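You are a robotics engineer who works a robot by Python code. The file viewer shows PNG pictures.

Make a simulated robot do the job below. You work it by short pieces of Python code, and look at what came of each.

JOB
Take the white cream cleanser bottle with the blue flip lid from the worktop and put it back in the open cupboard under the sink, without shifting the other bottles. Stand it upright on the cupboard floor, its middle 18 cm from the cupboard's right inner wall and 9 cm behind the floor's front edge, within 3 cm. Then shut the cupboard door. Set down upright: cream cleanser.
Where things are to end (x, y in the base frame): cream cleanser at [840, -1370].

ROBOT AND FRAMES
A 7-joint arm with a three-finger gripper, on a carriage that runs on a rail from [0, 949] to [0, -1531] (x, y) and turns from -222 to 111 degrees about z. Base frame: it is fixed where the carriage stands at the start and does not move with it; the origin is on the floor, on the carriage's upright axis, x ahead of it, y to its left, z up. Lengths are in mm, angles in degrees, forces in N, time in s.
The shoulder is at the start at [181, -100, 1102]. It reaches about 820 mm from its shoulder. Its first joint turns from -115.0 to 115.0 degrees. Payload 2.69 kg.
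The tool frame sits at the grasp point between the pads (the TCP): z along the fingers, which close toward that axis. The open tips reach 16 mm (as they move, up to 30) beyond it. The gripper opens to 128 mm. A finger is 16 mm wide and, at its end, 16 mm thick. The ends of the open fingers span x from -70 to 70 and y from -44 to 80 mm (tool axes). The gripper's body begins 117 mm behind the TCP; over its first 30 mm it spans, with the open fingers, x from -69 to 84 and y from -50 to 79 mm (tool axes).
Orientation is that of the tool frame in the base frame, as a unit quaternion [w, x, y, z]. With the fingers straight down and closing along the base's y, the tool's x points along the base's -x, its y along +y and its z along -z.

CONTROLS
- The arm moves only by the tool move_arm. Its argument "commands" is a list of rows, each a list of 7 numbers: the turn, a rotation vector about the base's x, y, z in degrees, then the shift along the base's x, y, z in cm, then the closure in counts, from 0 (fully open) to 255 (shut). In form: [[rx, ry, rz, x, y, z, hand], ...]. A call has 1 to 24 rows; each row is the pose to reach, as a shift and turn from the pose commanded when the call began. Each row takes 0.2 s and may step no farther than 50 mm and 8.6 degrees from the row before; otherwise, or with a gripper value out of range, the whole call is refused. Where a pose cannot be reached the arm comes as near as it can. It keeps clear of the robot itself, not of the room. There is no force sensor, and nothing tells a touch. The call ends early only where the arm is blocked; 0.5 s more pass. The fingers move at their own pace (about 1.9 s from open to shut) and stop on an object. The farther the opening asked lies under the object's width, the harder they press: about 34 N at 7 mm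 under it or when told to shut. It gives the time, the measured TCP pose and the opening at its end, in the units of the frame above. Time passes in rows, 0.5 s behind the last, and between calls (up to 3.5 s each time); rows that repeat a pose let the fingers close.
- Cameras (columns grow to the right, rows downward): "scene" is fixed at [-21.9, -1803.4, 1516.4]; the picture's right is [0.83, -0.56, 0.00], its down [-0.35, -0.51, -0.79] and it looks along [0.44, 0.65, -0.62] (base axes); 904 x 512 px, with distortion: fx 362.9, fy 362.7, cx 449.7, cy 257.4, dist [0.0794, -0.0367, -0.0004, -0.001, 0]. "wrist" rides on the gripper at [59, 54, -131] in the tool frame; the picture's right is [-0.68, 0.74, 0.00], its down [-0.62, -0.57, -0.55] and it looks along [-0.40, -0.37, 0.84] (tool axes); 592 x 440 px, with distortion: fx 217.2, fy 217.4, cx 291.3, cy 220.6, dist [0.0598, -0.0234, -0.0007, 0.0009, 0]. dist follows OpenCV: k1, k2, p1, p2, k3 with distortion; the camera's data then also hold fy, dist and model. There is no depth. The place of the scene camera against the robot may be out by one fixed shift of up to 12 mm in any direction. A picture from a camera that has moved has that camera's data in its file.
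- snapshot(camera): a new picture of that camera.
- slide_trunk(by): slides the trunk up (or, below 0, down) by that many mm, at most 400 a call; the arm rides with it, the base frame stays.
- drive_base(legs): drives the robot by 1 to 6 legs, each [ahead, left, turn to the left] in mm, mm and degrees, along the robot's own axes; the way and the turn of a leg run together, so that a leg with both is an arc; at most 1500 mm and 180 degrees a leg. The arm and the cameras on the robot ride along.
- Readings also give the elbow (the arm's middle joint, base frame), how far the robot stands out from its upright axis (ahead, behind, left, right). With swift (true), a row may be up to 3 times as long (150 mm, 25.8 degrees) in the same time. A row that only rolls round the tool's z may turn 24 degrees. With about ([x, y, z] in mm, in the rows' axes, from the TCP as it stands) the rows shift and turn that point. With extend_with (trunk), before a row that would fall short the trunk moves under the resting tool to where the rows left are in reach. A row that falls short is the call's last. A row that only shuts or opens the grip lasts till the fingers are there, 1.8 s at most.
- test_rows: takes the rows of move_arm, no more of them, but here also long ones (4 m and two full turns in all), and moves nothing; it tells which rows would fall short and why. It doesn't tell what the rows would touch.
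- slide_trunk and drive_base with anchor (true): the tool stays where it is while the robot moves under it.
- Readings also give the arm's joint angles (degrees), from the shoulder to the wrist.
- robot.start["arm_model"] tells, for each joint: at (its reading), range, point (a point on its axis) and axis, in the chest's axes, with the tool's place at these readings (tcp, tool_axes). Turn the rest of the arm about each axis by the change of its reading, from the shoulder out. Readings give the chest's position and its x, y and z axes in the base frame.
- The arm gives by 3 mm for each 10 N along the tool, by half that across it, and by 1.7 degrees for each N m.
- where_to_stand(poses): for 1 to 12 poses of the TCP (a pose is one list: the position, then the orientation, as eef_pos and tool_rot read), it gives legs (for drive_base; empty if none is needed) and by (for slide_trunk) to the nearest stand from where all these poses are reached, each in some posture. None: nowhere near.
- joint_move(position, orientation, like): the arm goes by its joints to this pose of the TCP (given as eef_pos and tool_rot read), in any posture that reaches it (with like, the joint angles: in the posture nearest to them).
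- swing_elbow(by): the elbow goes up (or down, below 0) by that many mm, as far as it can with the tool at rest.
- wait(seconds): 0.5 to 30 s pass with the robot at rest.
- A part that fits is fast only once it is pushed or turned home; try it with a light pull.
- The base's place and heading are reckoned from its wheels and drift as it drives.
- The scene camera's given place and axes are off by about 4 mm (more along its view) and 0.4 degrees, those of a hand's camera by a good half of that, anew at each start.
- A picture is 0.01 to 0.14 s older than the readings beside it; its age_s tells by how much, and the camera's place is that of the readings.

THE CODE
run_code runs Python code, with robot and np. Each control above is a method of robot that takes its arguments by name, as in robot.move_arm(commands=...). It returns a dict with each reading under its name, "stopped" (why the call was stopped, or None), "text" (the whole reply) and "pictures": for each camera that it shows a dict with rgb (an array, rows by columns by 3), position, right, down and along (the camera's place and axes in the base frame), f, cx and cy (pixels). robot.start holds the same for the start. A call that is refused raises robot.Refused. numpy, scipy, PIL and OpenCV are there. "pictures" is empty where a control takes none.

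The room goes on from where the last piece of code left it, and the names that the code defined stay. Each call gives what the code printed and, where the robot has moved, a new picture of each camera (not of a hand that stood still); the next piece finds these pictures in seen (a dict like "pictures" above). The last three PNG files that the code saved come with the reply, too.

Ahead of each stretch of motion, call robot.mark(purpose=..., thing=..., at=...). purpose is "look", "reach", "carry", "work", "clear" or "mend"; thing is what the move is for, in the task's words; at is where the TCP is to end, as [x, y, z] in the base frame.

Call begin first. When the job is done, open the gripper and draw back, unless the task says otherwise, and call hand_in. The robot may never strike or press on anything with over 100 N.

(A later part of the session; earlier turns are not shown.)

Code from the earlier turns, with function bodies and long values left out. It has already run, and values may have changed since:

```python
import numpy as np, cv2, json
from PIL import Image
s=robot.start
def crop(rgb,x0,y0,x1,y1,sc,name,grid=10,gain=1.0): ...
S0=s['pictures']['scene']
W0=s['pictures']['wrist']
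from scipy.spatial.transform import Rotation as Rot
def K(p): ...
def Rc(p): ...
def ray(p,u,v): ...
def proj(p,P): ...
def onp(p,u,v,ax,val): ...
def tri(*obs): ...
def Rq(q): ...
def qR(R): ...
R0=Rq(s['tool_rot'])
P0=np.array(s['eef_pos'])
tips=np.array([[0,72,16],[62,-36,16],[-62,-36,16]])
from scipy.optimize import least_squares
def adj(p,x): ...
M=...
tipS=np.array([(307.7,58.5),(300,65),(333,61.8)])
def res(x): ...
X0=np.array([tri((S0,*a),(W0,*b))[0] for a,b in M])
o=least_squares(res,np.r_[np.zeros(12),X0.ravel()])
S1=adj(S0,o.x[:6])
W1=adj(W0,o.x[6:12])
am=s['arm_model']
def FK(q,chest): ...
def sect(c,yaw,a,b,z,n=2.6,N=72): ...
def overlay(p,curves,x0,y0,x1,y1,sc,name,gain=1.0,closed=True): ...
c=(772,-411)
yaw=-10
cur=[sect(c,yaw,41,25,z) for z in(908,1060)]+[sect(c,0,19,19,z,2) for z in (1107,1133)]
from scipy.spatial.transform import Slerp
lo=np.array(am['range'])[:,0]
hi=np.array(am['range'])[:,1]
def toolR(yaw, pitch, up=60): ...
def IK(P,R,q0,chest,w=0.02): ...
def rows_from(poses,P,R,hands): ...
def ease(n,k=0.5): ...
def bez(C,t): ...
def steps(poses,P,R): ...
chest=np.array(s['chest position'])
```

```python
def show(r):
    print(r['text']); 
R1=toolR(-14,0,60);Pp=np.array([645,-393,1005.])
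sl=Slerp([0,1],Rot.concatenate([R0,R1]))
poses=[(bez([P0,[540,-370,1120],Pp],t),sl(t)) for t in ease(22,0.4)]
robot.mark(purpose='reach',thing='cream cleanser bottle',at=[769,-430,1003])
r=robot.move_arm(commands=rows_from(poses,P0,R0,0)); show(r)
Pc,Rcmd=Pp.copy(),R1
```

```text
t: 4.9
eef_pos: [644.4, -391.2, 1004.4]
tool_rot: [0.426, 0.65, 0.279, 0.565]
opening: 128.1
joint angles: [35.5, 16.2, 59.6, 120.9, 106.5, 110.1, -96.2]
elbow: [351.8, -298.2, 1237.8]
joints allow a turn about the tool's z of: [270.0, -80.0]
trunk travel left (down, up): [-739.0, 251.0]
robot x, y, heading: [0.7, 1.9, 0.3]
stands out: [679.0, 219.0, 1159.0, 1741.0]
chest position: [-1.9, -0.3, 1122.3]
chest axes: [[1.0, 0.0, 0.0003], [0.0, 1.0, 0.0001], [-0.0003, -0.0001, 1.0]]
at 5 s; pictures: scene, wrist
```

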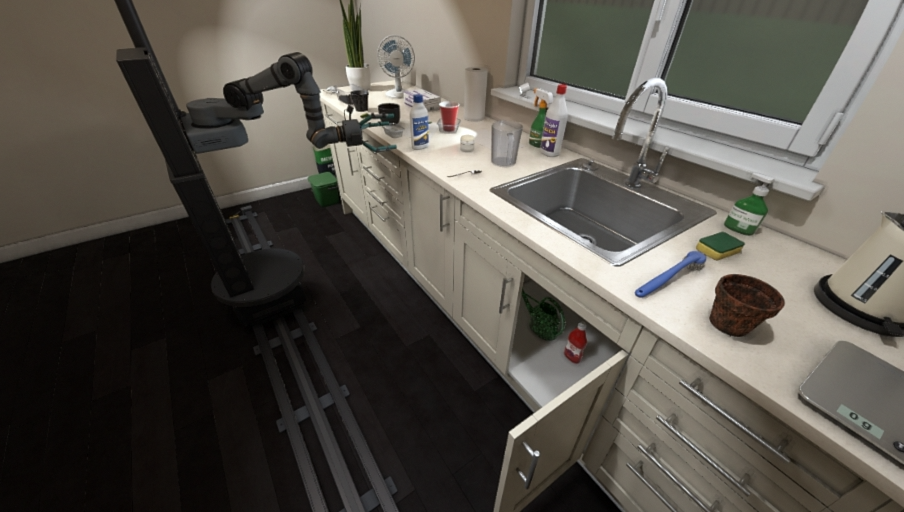

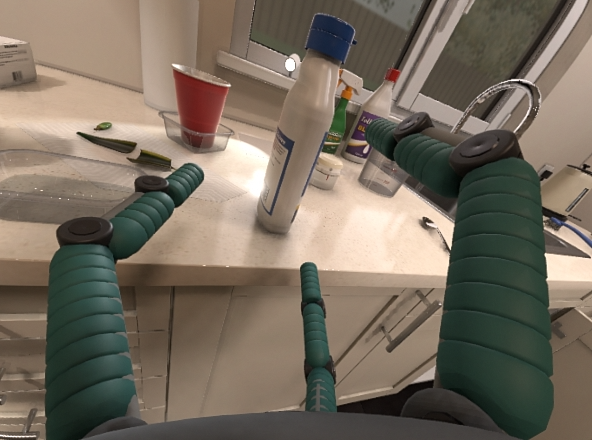

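```python
WA=seen['wrist'];SA=seen['scene'];rA=r
print({k:v for k,v in WA.items() if k!='rgb'})
crop(WA['rgb'],240,0,380,130,7,'a.png',grid=5)
crop(WA['rgb'],240,120,350,250,8,'b.png',grid=5)
crop(SA['rgb'],290,90,440,170,7,'c.png',grid=5,gain=1.3)
```

```text
{'position': array([ 524.1, -338.3, 1080.2]), 'right': array([-0.2, -0.9,  0.3]), 'down': array([-0.6, -0.1, -0.8]), 'along': array([ 0.8, -0.4, -0.5]), 'f': 217.2, 'cx': 291.3, 'cy': 220.6, 'fy': 217.4, 'dist': array([ 0.1, -0. , -0. ,  0. ,  0. ]), 'model': 'radial', 'age_s': 0.108}
at 5 s; pictures: a.png, b.png, c.png
```

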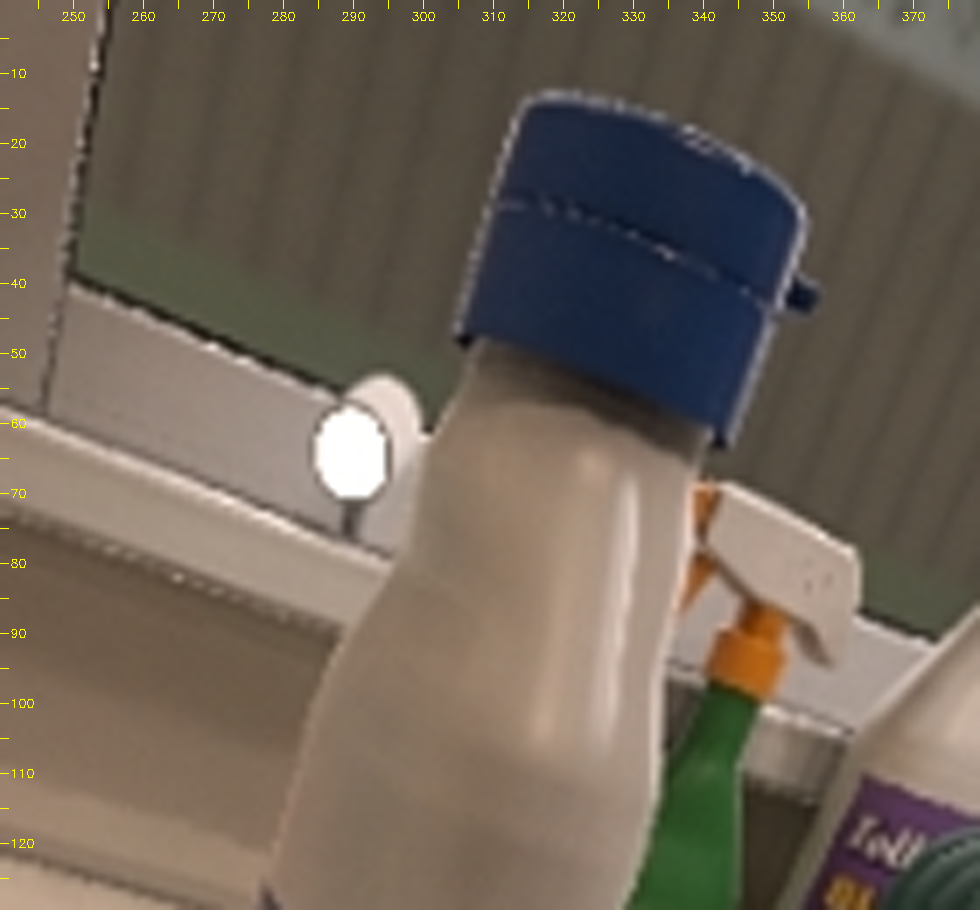

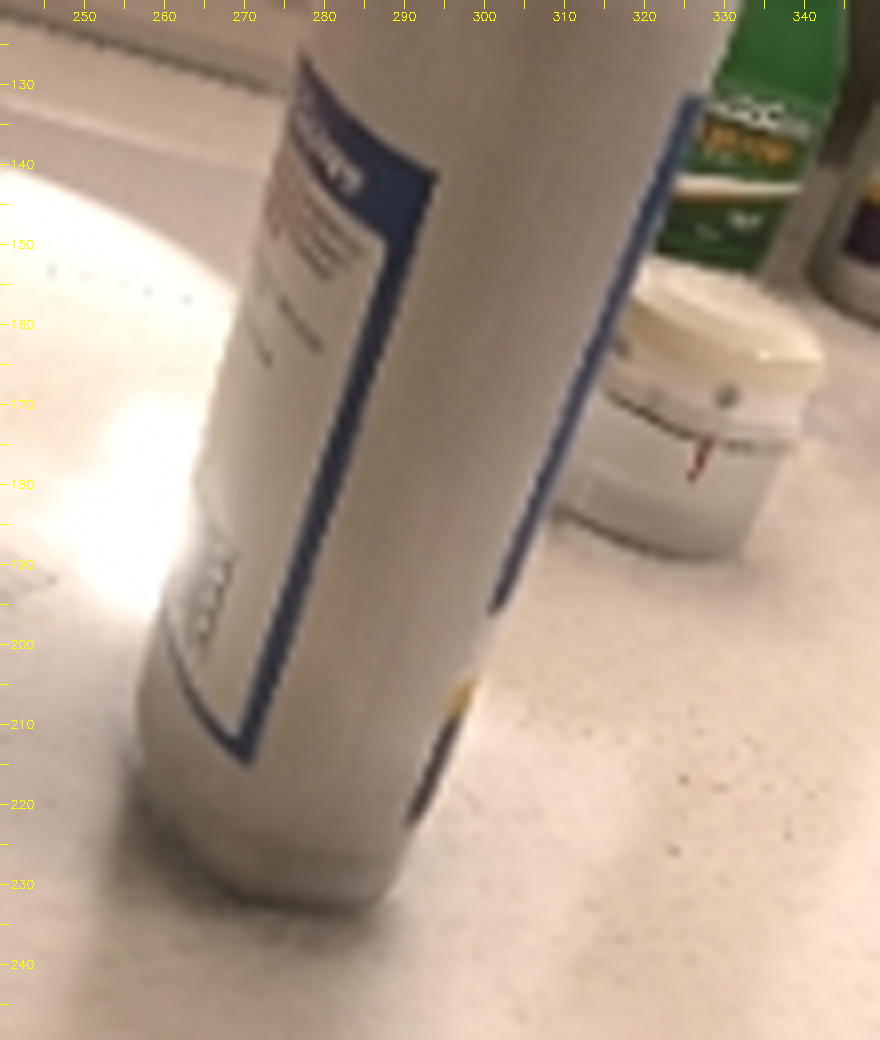

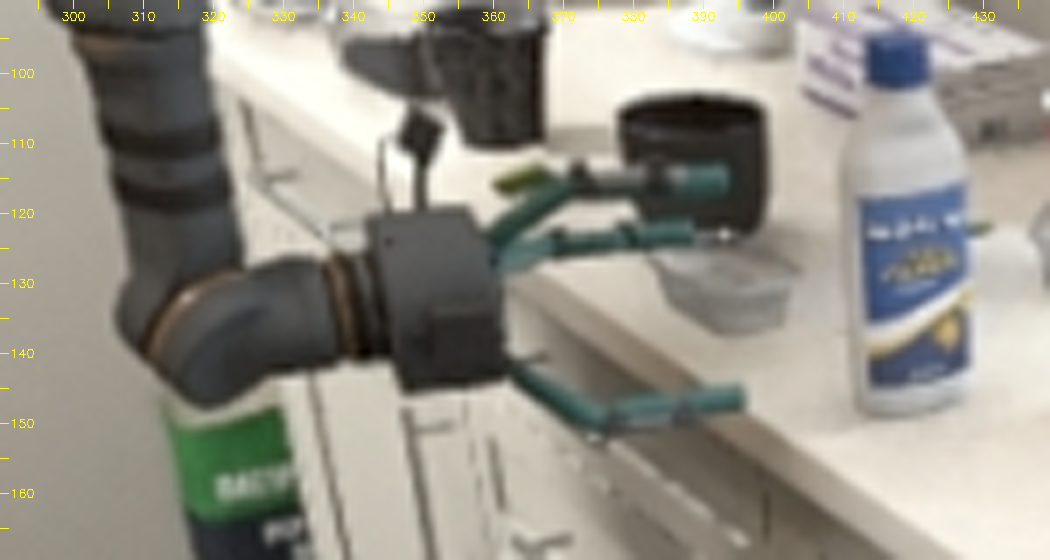

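```python
crop(WA['rgb'],360,190,470,370,6,'a.png',grid=5,gain=1.2)
crop(WA['rgb'],60,50,250,190,6,'b.png',grid=10)
RA=Rq(rA['tool_rot']);PA=np.array(rA['eef_pos'])
print(proj(S1,PA+RA.apply(tips)))
print('cap top',tri((S1,417.6,95.3),(WA,334.5,21.5)),'cap bot',tri((S1,417.8,101),(WA,323.7,55.7)))
print('label top near',tri((S1,412.3,117.6),(WA,324.8,131.5)),'label bot near',tri((S1,413.6,144.9),(WA,290,222.5)))
```

```text
[[393.2 114.4]
 [388.7 122.4]
 [396.2 145.3]]
cap top (array([ 769.7, -424.6, 1123.9]), [3.5, 3.5]) cap bot (array([ 769.9, -424.3, 1101. ]), [2.1, 2.1])
label top near (array([ 733.5, -436.4, 1045.2]), [2.2, 2.2]) label bot near (array([ 732.9, -436.1,  932.2]), [3.0, 3.0])
at 5 s; pictures: a.png, b.png
```

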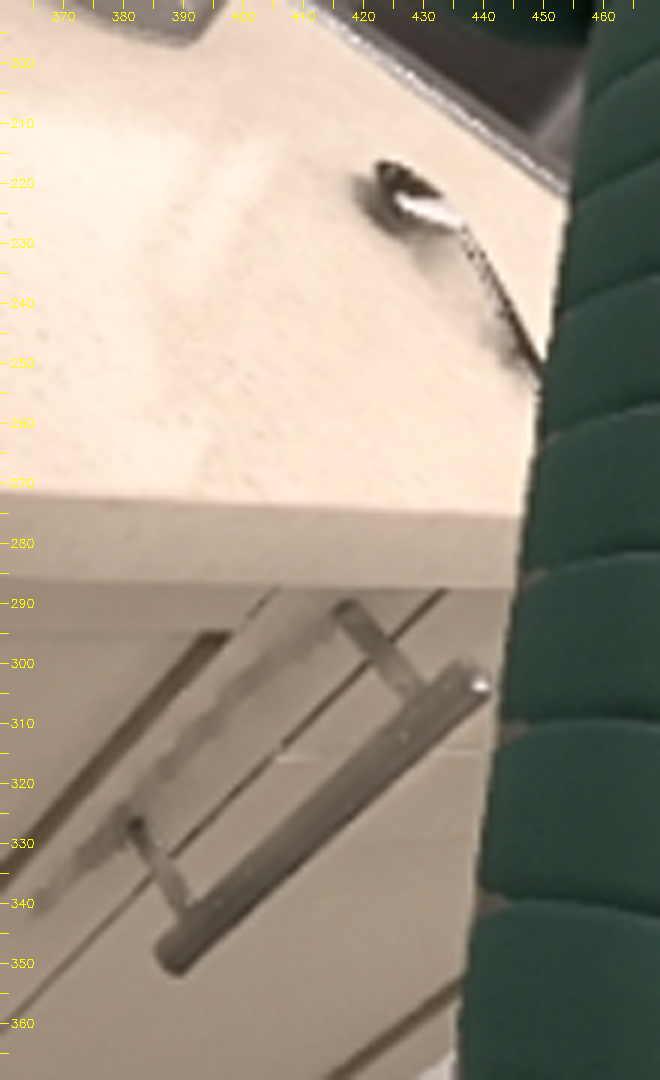

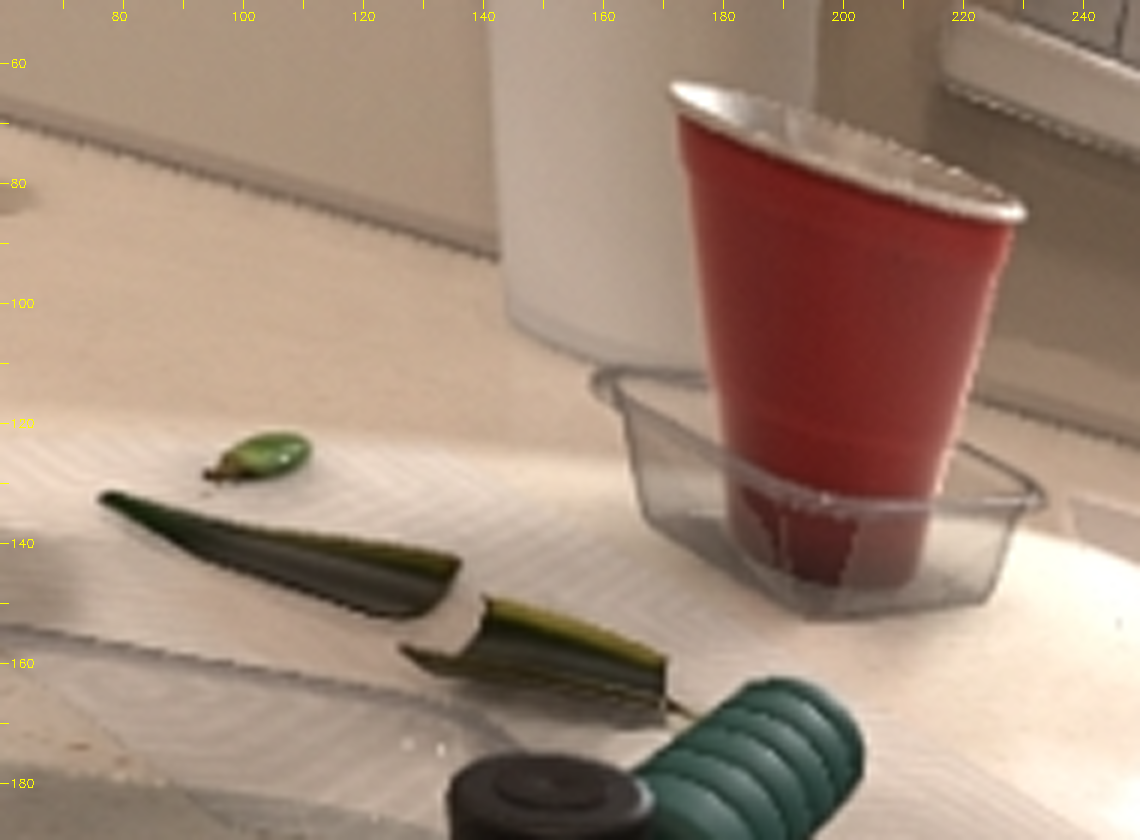

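```python
def adjW(p,Rt,x):
    return adj(p,np.r_[Rt.apply(x[:3]),Rt.apply(x[3:6])])
obs=[ {'S':a,'W0':b} for a,b in M]
obs[1]['WA']=(428,221.5);obs[4]['WA']=(200.5,74.5);obs[8]['WA']=(438,302);obs[9]['WA']=(387.5,349.5)
obs+=[{'W0':(416,247.8),'WA':(76,132)},{'W0':(420,260.5),'WA':(104.5,125)},{'S':(417.6,95.3),'WA':(334.5,21.5)},{'S':(417.8,101),'WA':(323.7,55.7)},{'S':(412.3,117.6),'WA':(324.8,131.5)},{'S':(413.6,144.9),'WA':(290,222.5)}]
tipA=np.array([(393.5,115),(388.7,122.8),(396,146.3)])
def cams(x): return {'S':adj(S0,x[:6]),'W0':adjW(W0,R0,x[6:12]),'WA':adjW(WA,RA,x[6:12])}
def res(x):
    C=cams(x);X=x[12:].reshape(-1,3);r=[]
    r+=list(x[:3]/7)+list(x[3:6]/0.3)+list(x[6:9]/2)+list(x[9:12]/0.2)
    r+=list(((proj(C['S'],P0+R0.apply(tips))-tipS)/0.5).ravel())+list(((proj(C['S'],PA+RA.apply(tips))-tipA)/0.5).ravel())
    for ob,Xi in zip(obs,X):
        for k,uv in ob.items(): r+=list((proj(C[k],Xi)[0]-uv)/0.8)
    r+=[(X[2,2]-X[3,2])/1,(X[2,0]-X[3,0])/2]+list((X[6,:2]-X[7,:2])/1)+list((X[8,:2]-X[9,:2])/1)+[(X[6,0]-X[8,0])/1]
    return np.array(r)
C=cams(np.zeros(12))
X0=np.array([tri(*[(C[k],*uv) for k,uv in ob.items()])[0] for ob in obs])
o=least_squares(res,np.r_[np.zeros(12),X0.ravel()],loss='soft_l1')
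print(o.x[:12].round(2).tolist(),o.cost);print(o.x[12:].reshape(-1,3))
xc=o.x[:12].copy();C=cams(xc);S1,W1,WA1=C['S'],C['W0'],C['WA']
cc=o.x[12:].reshape(-1,3)[12:14].mean(0)
sil=[(WA1,276.5,127,1),(WA1,268,162,1),(WA1,257.5,200,1),(WA1,327.5,131,-1),(WA1,314.5,168,-1),(WA1,299,205,-1),(W1,295.5,270,-1),(W1,295.7,295,-1),(S1,409.7,117,1),(S1,411,140,1),(S1,428.2,117,-1),(S1,428.8,138,-1)]
def rb(x):
    cx,cy,yaw,a,b,n=x;Q=sect((cx,cy),yaw,a,b,0,n,720)[:,:2];r=[]
    for p,u,v,sg in sil:
        o_,d=ray(p,u,v);nn=np.array([-d[1],d[0]]);nn/=np.linalg.norm(nn)
        r.append((sg*(Q-o_[:2])@nn).max()/(0.7 if p is WA1 else 2))
    r+=[(cx-cc[0])/1,(cy-cc[1])/1,(n-2.5)/0.3]
    # label corners (near edges of the front and back labels) are mirror images
    e=np.array([np.cos(np.radians(yaw)),np.sin(np.radians(yaw))]);nn=np.array([-e[1],e[0]])
    return np.array(r)
ob=least_squares(rb,[770,-424,-10,42,25,2.5]);print(ob.x,ob.fun)
bx=ob.x
cur=[sect(bx[:2],bx[2],bx[3],bx[4],z,bx[5]) for z in(912,1045,1060)]+[sect(bx[:2],0,19,19,z,2) for z in (1099,1122)]
overlay(WA1,cur,230,0,380,250,4,'a.png')
overlay(S1,cur,395,85,445,160,12,'b.png')
for z in (906,910): print('edge',z,onp(WA1,360,271.5,2,z),onp(WA1,445,275.5,2,z),onp(WA1,160,263,2,z),onp(W1,240,273,2,z),onp(W1,140,351,2,z),'base',onp(WA1,280,233,2,z))
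```

```text
[5.1, 3.78, -0.27, 0.02, -0.56, 0.01, -1.24, -0.24, -1.18, -0.02, -0.28, -0.03] 5.969859695357734
[[  703.6  -736.2   915.7]
 [  813.2  -773.9   921.5]
 [  770.8  -909.7   913.6]
 [  771.5 -1430.7   913.6]
 [ 1005.3  -305.5  1029.8]
 [  708.5 -1546.5   738.5]
 [  676.8 -1130.3   698.4]
 [  676.6 -1130.5   532.1]
 [  677.   -729.8   842.9]
 [  676.7  -730.1   676.2]
 [  918.7  -156.2   916.5]
 [  973.5  -170.4   915.7]
 [  769.1  -425.7  1126.1]
 [  769.2  -425.8  1101.8]
 [  732.6  -437.7  1046. ]
 [  731.9  -437.3   933.8]]
[ 769.6 -427.1  -14.2   38.6   27.     2.4] [-0.1  0.8 -0.2  0.4 -1.7  0.1  1.6  0.9  0.3  0.  -0.4 -0.4  0.4 -1.4
 -0.4]
edge 906 [ 680.9 -531.4  906. ] [ 680.6 -689.   906. ] [ 682.9 -306.1  906. ] [ 662.6 -597.8  906. ] [  677.9 -1238.9   906. ] base [ 744.2 -434.6  906. ]
edge 910 [ 677.2 -527.   910. ] [ 677.  -680.9  910. ] [ 679.2 -306.9  910. ] [ 660.4 -593.9  910. ] [  675.5 -1229.6   910. ] base [ 739.1 -432.4  910. ]
at 5 s; pictures: a.png, b.png
```

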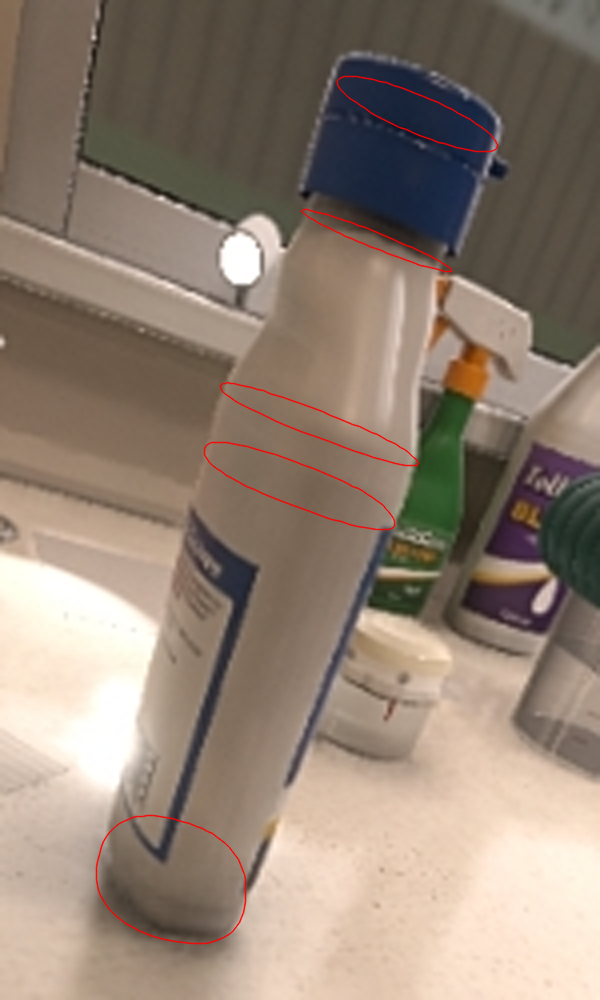

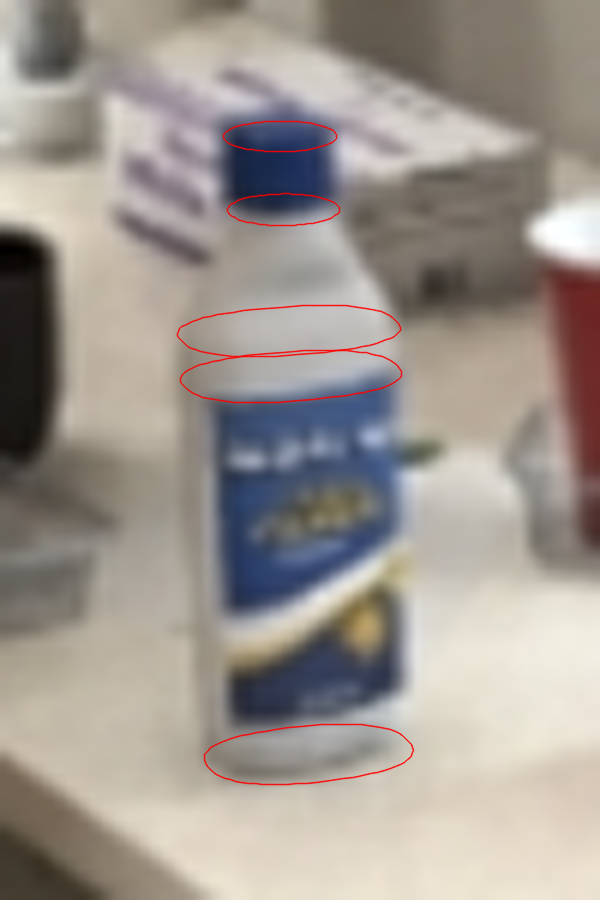

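```python
def hit(p,u,v,x):
    cx,cy,yaw,a,b,n=x[:6];o_,d=ray(p,u,v);t=np.linspace(150,400,5001);Q=o_+t[:,None]*d
    cs,sn=np.cos(np.radians(yaw)),np.sin(np.radians(yaw))
    X=(Q[:,0]-cx)*cs+(Q[:,1]-cy)*sn;Y=-(Q[:,0]-cx)*sn+(Q[:,1]-cy)*cs
    g=(abs(X/a)**n+abs(Y/b)**n)**(1/n)-1
    i=np.argmax(g<0) if (g<0).any() else np.argmin(g)
    if g[i]<0:
        f=g[i-1]/(g[i-1]-g[i]);return np.array([X[i-1]+f*(X[i]-X[i-1]),Y[i-1]+f*(Y[i]-Y[i-1]),Q[i-1,2]+f*(Q[i,2]-Q[i-1,2])])
    return np.array([X[i],Y[i],Q[i,2]])
def curve_res(p,pts,cv):
    uv=proj(p,cv); return [np.min(np.linalg.norm(uv-np.array(q),axis=1)) for q in pts]
for yaw in (0,-4,-8,-12,-16):
    def rb2(y):
        x=np.r_[y[0],y[1],yaw,y[2],y[3],y[4]];r=list(rb(x))
        Q=sect(x[:2],yaw,x[3],x[4],0,x[5],1440)
        Qb=Q[:720].copy()
        Qb[:,2]=y[5];r+=[d/0.6 for d in curve_res(WA1,[(277.5,127),(280.5,131.5),(286,137),(294,141.5)],Qb)]
        Qb[:,2]=y[6];r+=[d/0.6 for d in curve_res(WA1,[(260.3,200),(263,207),(266.5,212),(270.5,215.3)],Qb)]
        r.append(np.min(np.linalg.norm(Q[:,:2]-[732.3,-437.5],axis=1))/1.5)
        return np.array(r)
    ob=least_squares(rb2,[769.5,-426.5,42,25,2.5,1028,938],diff_step=None,x_scale=[1,1,1,1,.1,1,1]);print(yaw,ob.x.round(1),round(ob.cost,2))
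    x=np.r_[ob.x[:2],yaw,ob.x[2:5]]
    print('   back edge',hit(WA1,294,141.5,x),hit(WA1,270.5,215,x),'front edge',hit(WA1,324.8,131.5,x))
```

```text
0 [ 770.2 -426.2   40.2   23.6    2.5 1028.6  938.2] 6.87
   back edge [ -34.6   14.7 1028.8] [-34.1  15.  938.6] front edge [ -37.1  -11.7 1045.9]
-4 [ 770.  -426.4   40.    24.6    2.5 1029.2  939.7] 7.21
   back edge [ -36.7   12.8 1029.1] [-36.4  13.2 939.5] front edge [ -35.6  -14.2 1045.8]
-8 [ 769.6 -426.9   40.5   25.8    2.3 1029.6  940.6] 10.09
   back edge [ -37.9   10.8 1029.3] [-37.7  11.3 940. ] front edge [ -33.4  -16.4 1045.7]
-12 [ 769.2 -427.5   40.8   26.8    2.  1029.7  940.7] 13.04
   back edge [ -38.5    8.9 1029.3] [-38.2   9.3 940.1] front edge [ -29.3  -18.7 1045.3]
-16 [ 768.8 -427.7   40.7   27.2    1.9 1029.7  941. ] 15.46
   back edge [ -39.1    6.6 1029.4] [-38.9   7.  940.3] front edge [ -24.9  -20.7 1044.9]
at 5 s; pictures: none, as the robot has not moved
```

```python
Rg=toolR(-3,0,60);Pg=np.array([766.5,-437.6,1009.])
sl=Slerp([0,1],Rot.concatenate([Rcmd,Rg]))
poses=[(bez([Pc,[660,-425,1008],[680,-438,1009],Pg],t),sl(min(1,t/0.75))) for t in ease(10,0.6)]
Q=sect((770,-426.3),-3,41,25,0,2.5,360)[:,:2]
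for p,rr in poses:
    d=[min(np.min(np.linalg.norm(Q-(p+rr.apply([tp[0],tp[1],z]))[:2],axis=1)) for z in(-40,-20,0,12))-8 for tp in tips]
    print(p,np.round(d))
rows=rows_from(poses,Pc,Rcmd,0)
rows.append(rows[-1][:6]+[0]); rows.append(rows[-1][:6]+[255])
rows=rows[:-2]+[rows[-1]]
print(steps(poses,Pc,Rcmd))
robot.mark(purpose='reach',thing='cream cleanser bottle',at=Pg.tolist())
r=robot.move_arm(commands=rows); show(r)
Pc,Rcmd=Pg.copy(),Rg
```

```text
[ 647.5 -398.1 1005.5] [70. 90. 70.]
[ 651.6 -405.1 1006.1] [66. 83. 66.]
[ 657.7 -413.1 1006.9] [61. 75. 61.]
[ 666.6 -420.8 1007.5] [54. 65. 54.]
[ 678.9 -427.4 1008.1] [45. 55. 45.]
[ 695.1 -432.3 1008.5] [34. 44. 33.]
[ 714.2 -435.4 1008.8] [23. 34. 23.]
[ 734.5 -437.  1008.9] [17. 28. 17.]
[ 752.9 -437.5 1009. ] [15. 27. 15.]
[ 766.5 -437.6 1009. ] [14. 27. 14.]
(np.float64(20.310262237559254), np.float64(1.9463414419164418))
t: 8.9
eef_pos: [767.1, -437.4, 1007.3]
tool_rot: [0.37, 0.62, 0.338, 0.604]
opening: 64.2
joint angles: [38.4, 8.4, 71.8, 73.2, 108.7, 77.6, -56.2]
elbow: [375.1, -305.0, 1175.2]
joints allow a turn about the tool's z of: [230.0, -160.0]
trunk travel left (down, up): [-739.0, 251.0]
robot x, y, heading: [0.7, 1.9, 0.3]
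stands out: [800.0, 219.0, 1159.0, 1741.0]
chest position: [-1.5, 0.1, 1122.3]
chest axes: [[1.0, 0.0001, -0.0001], [-0.0001, 1.0, -0.0002], [0.0001, 0.0002, 1.0]]
at 9 s; pictures: scene, wrist
```

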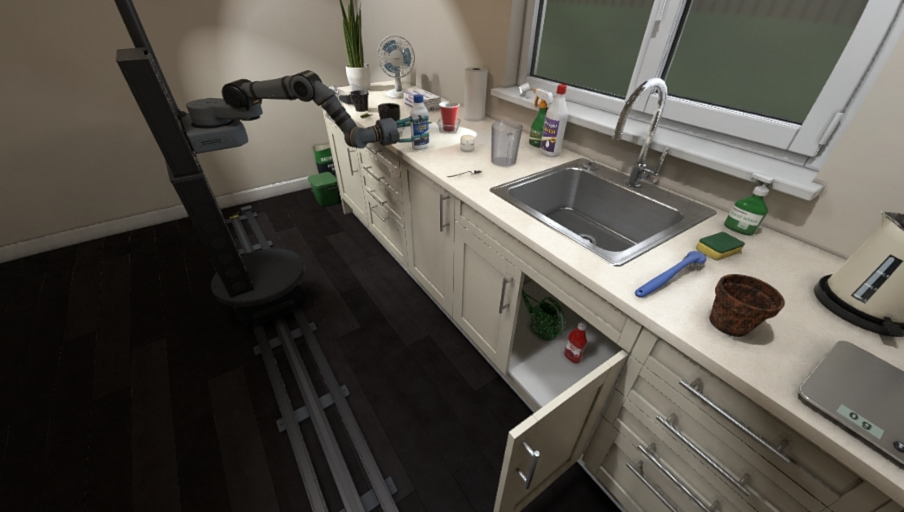

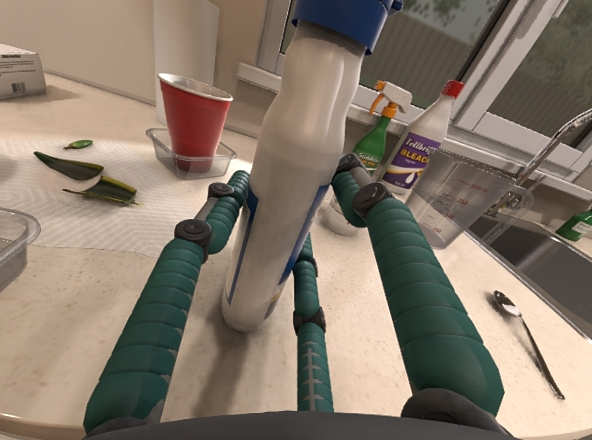

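```python
def wc(p,r): return adjW(p,Rq(r['tool_rot']),xc[6:12])
def sc_(p): return adj(p,xc[:6])
WB=wc(seen['wrist'],r);SB=sc_(seen['scene']);rB=r
def bottle(c=(770,-426.3),yaw=-3,z0=912):
    return [sect(c,yaw,40,24.5,z0+z,2.5) for z in(2,22,134)]+[sect(c,0,19,19,z0+z,2) for z in (190,214)]
overlay(WB,bottle(),170,0,420,350,3,'a.png')
overlay(SB,bottle(),370,85,450,165,12,'b.png')
print(np.degrees((Rq(r['tool_rot'])*Rcmd.inv()).as_rotvec()))
```

```text
[-0.1 -0.2  0.1]
at 9 s; pictures: a.png, b.png
```

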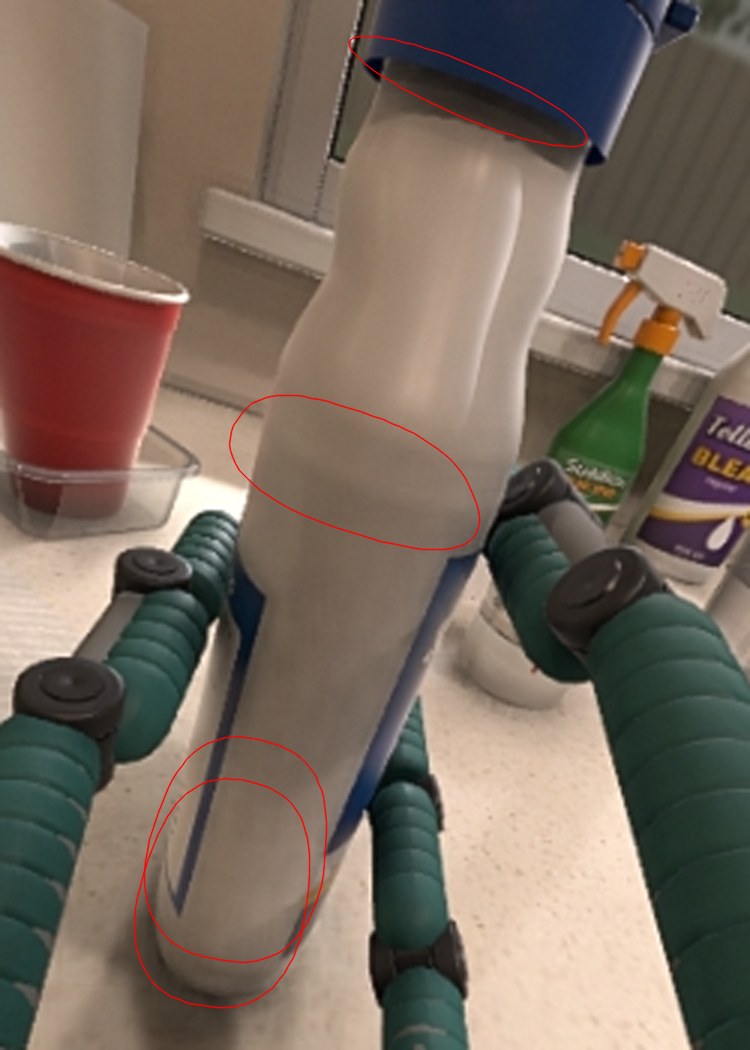

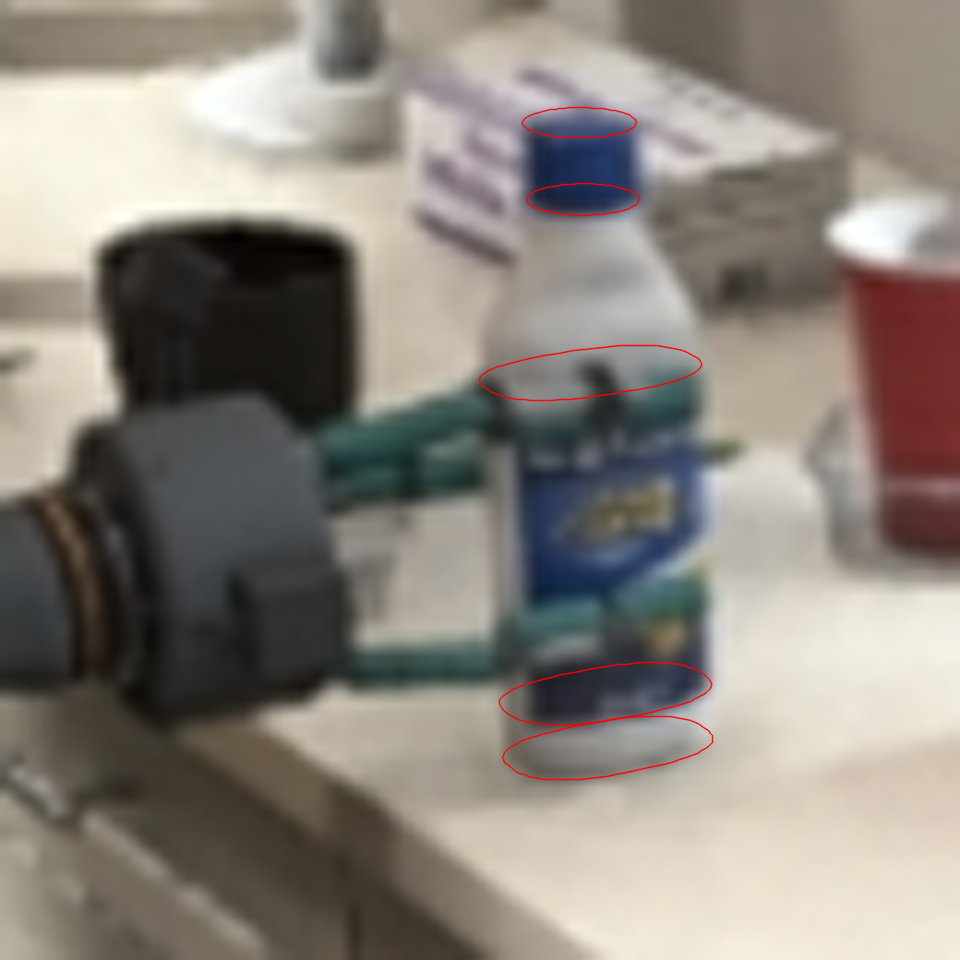

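```python
P2=np.array([578,-280,1045.]);R2=Rg
poses=[(bez([Pc,Pc+[0,0,70],[640,-435,1048],P2],t),R2) for t in ease(14,0.8)]
print([p.round().tolist() for p,_ in poses],steps(poses,Pc,Rcmd))
rows=rows_from(poses,Pc,Rcmd,255)
tt=robot.test_rows(commands=rows)['text'];print(tt)
if 'every row is in reach' in tt:
    robot.mark(purpose='carry',thing='cream cleanser bottle',at=[829,-1379,262])
    r=robot.move_arm(commands=rows); show(r)
    Pc,Rcmd=P2.copy(),R2
```

```text
[[766.0, -438.0, 1014.0], [765.0, -438.0, 1022.0], [760.0, -437.0, 1031.0], [752.0, -436.0, 1041.0], [738.0, -433.0, 1048.0], [719.0, -427.0, 1053.0], [696.0, -417.0, 1054.0], [670.0, -402.0, 1054.0], [646.0, -382.0, 1052.0], [623.0, -358.0, 1049.0], [605.0, -333.0, 1047.0], [592.0, -310.0, 1046.0], [583.0, -291.0, 1045.0], [578.0, -280.0, 1045.0]] (np.float64(32.58582560535352), np.float64(0.0))
every row is in reach
t: 12.2
eef_pos: [578.9, -280.5, 1043.4]
tool_rot: [0.371, 0.62, 0.339, 0.602]
opening: 64.2
joint angles: [32.3, 27.6, 51.1, 146.0, 79.0, 123.5, -117.7]
elbow: [315.9, -299.2, 1278.1]
joints allow a turn about the tool's z of: [290.0, -120.0]
trunk travel left (down, up): [-739.0, 251.0]
robot x, y, heading: [0.7, 1.9, 0.3]
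stands out: [611.0, 218.0, 1159.0, 1741.0]
chest position: [-0.3, 0.1, 1123.6]
chest axes: [[1.0, 0.0, -0.0007], [0.0, 1.0, -0.0001], [0.0007, 0.0001, 1.0]]
at 12 s; pictures: scene, wrist
```

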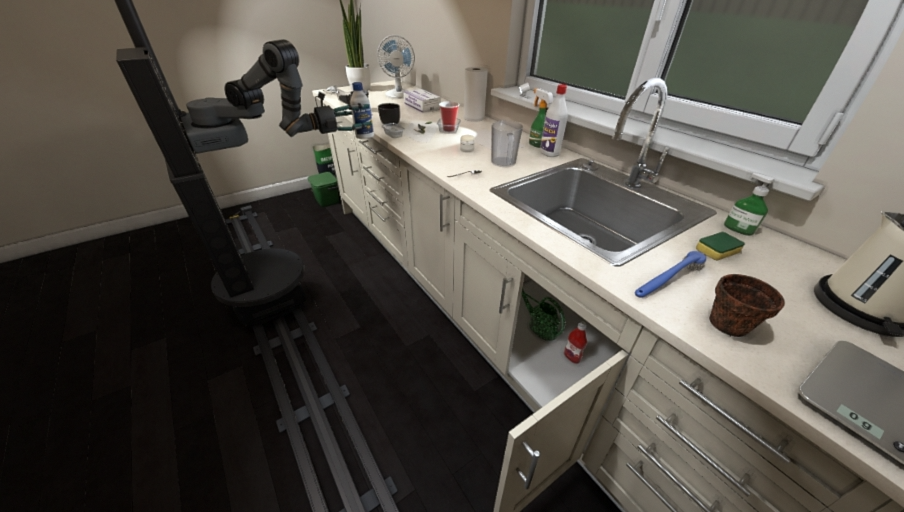

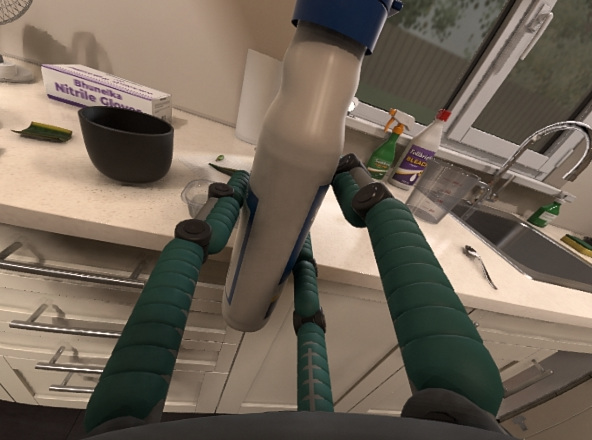

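```python
WC=wc(seen['wrist'],r);SC=sc_(seen['scene']);rC=r
robot.mark(purpose='carry',thing='cream cleanser bottle',at=[829,-1379,262])
r=robot.drive_base(legs=[[0,-1099,0]]); show(r)
```

```text
t: 17.8
eef_pos: [579.8, -1360.0, 1043.2]
tool_rot: [0.369, 0.62, 0.341, 0.603]
opening: 64.2
joint angles: [32.2, 27.5, 51.0, 146.2, 79.1, 123.5, -117.8]
elbow: [318.0, -1373.4, 1275.5]
trunk travel left (down, up): [-740.0, 250.0]
robot x, y, heading: [0.9, -1084.9, 0.2]
stands out: [611.0, 219.0, 2243.0, 658.0]
chest position: [1.0, -1082.1, 1122.8]
chest axes: [[1.0, 0.0047, -0.0006], [-0.0047, 1.0, -0.0001], [0.0006, 0.0001, 1.0]]
at 18 s; pictures: scene, wrist
```

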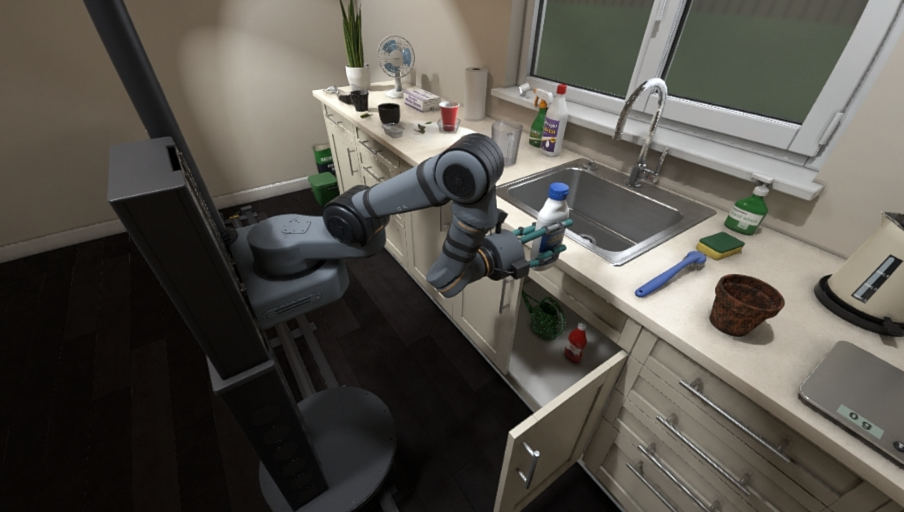

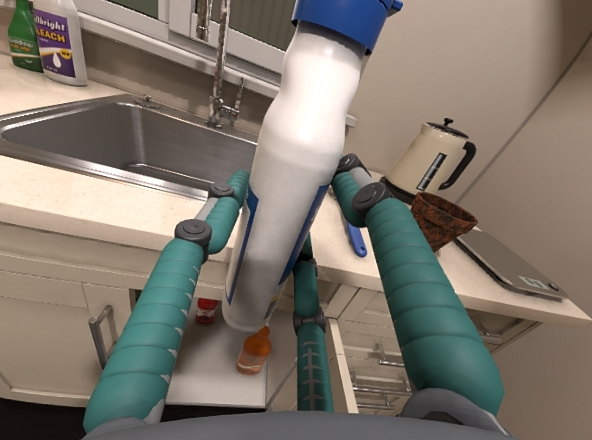

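```python
WD=wc(seen['wrist'],r);SD=sc_(seen['scene']);rD=r
crop(WD['rgb'],150,280,380,425,5,'a.png',grid=10,gain=1.2)
crop(SD['rgb'],490,170,600,290,9,'b.png',grid=5)
RD=Rq(r['tool_rot']);PD=np.array(r['eef_pos']);RB=Rq(rB['tool_rot']);PB=np.array(rB['eef_pos'])
bt=[RB.inv().apply(c-PB) for c in bottle((770,-429))]
overlay(SD,[RD.apply(c)+PD for c in bt],490,170,600,290,9,'c.png')
for z in (160,170,180):
    print(z,'edge',onp(WD,170,404,2,z),onp(WD,266,407,2,z),'orange',onp(WD,250,372,2,z),'red',onp(WD,205,323,2,z))
```

```text
160 edge [  731.6 -1242.3   160. ] [  734.4 -1556.1   160. ] orange [  835.7 -1487.9   160. ] red [ 1004.1 -1274.5   160. ]
170 edge [  728.7 -1243.3   170. ] [  731.5 -1553.7   170. ] orange [  831.7 -1486.3   170. ] red [  998.3 -1275.    170. ]
180 edge [  725.7 -1244.2   180. ] [  728.5 -1551.3   180. ] orange [  827.7 -1484.6   180. ] red [  992.5 -1275.6   180. ]
at 18 s; pictures: a.png, b.png, c.png
```

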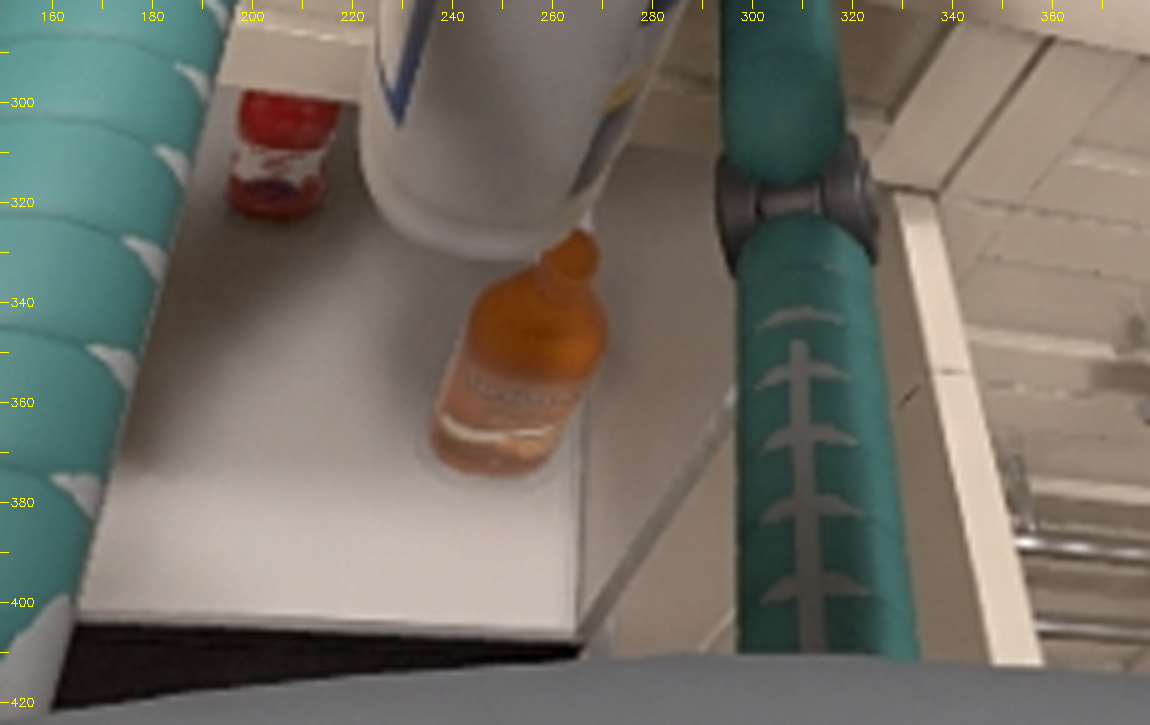

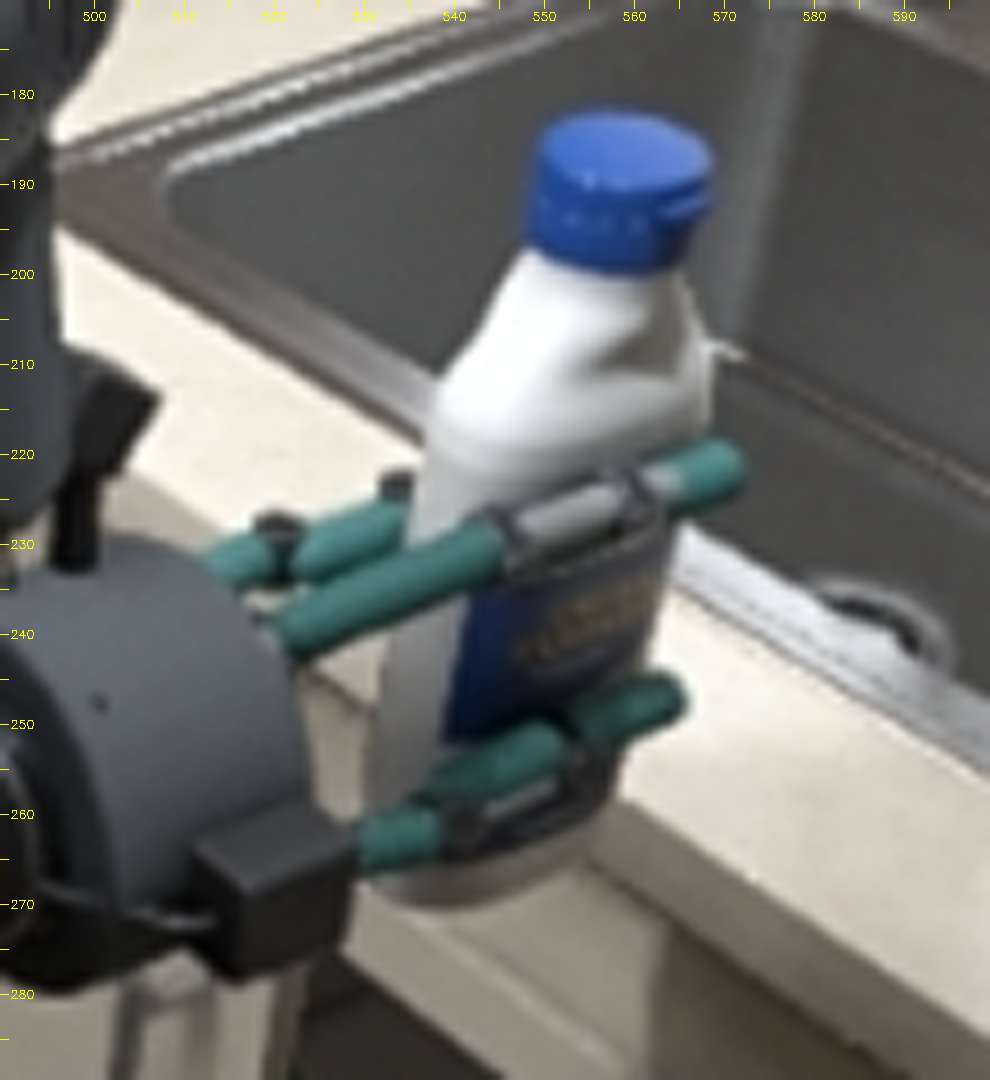

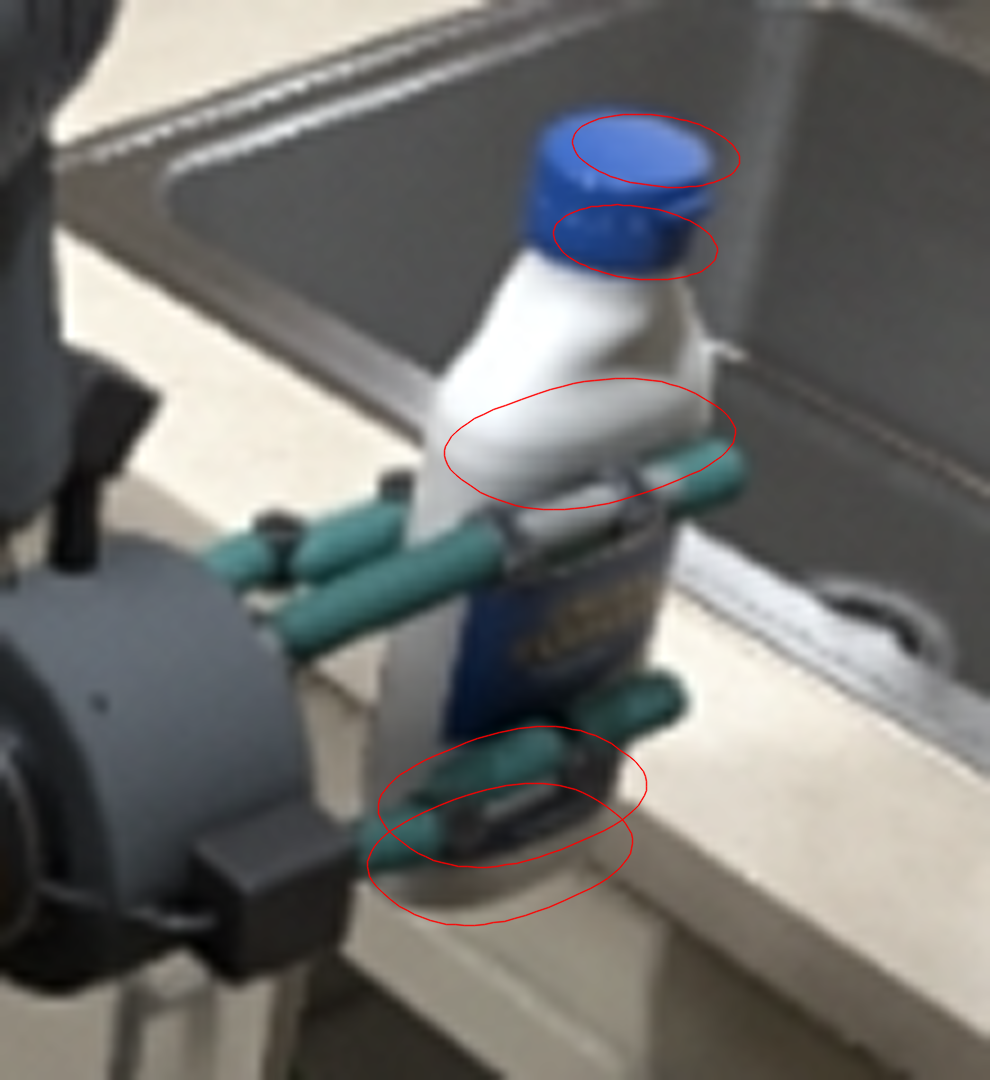

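```python
robot.mark(purpose='carry',thing='cream cleanser bottle',at=[829,-1379,262])
r=robot.slide_trunk(by=-400); show(r)
rE=r;pe=robot.snapshot(camera='wrist');WE=wc(pe['pictures']['wrist'],r)
r=robot.slide_trunk(by=-320); show(r)
Image.fromarray(cv2.resize(WE['rgb'],None,fx=2,fy=2,interpolation=cv2.INTER_CUBIC)).save('a.png')
```

```text
t: 23.2
eef_pos: [578.9, -1360.0, 643.9]
tool_rot: [0.37, 0.619, 0.34, 0.603]
opening: 64.2
joint angles: [31.8, 28.3, 51.4, 146.1, 78.7, 123.6, -118.1]
elbow: [320.5, -1377.6, 875.6]
trunk travel left (down, up): [-340.0, 650.0]
robot x, y, heading: [0.9, -1085.3, 0.2]
stands out: [610.0, 219.0, 2244.0, 657.0]
chest position: [0.6, -1085.0, 724.5]
chest axes: [[1.0, 0.0046, -0.0006], [-0.0046, 1.0, 0.0003], [0.0006, -0.0003, 1.0]]
t: 27.8
eef_pos: [579.2, -1360.1, 323.5]
tool_rot: [0.37, 0.62, 0.34, 0.603]
opening: 64.2
joint angles: [32.9, 26.3, 50.4, 146.7, 79.6, 123.5, -117.5]
elbow: [320.6, -1377.4, 554.5]
trunk travel left (down, up): [-20.0, 970.0]
robot x, y, heading: [0.9, -1085.3, 0.2]
stands out: [610.0, 218.0, 2244.0, 657.0]
chest position: [0.1, -1083.2, 401.2]
chest axes: [[1.0, 0.0046, -0.0006], [-0.0046, 1.0, 0.0003], [0.0006, -0.0003, 1.0]]
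at 28 s; pictures: scene, wrist, a.png
```

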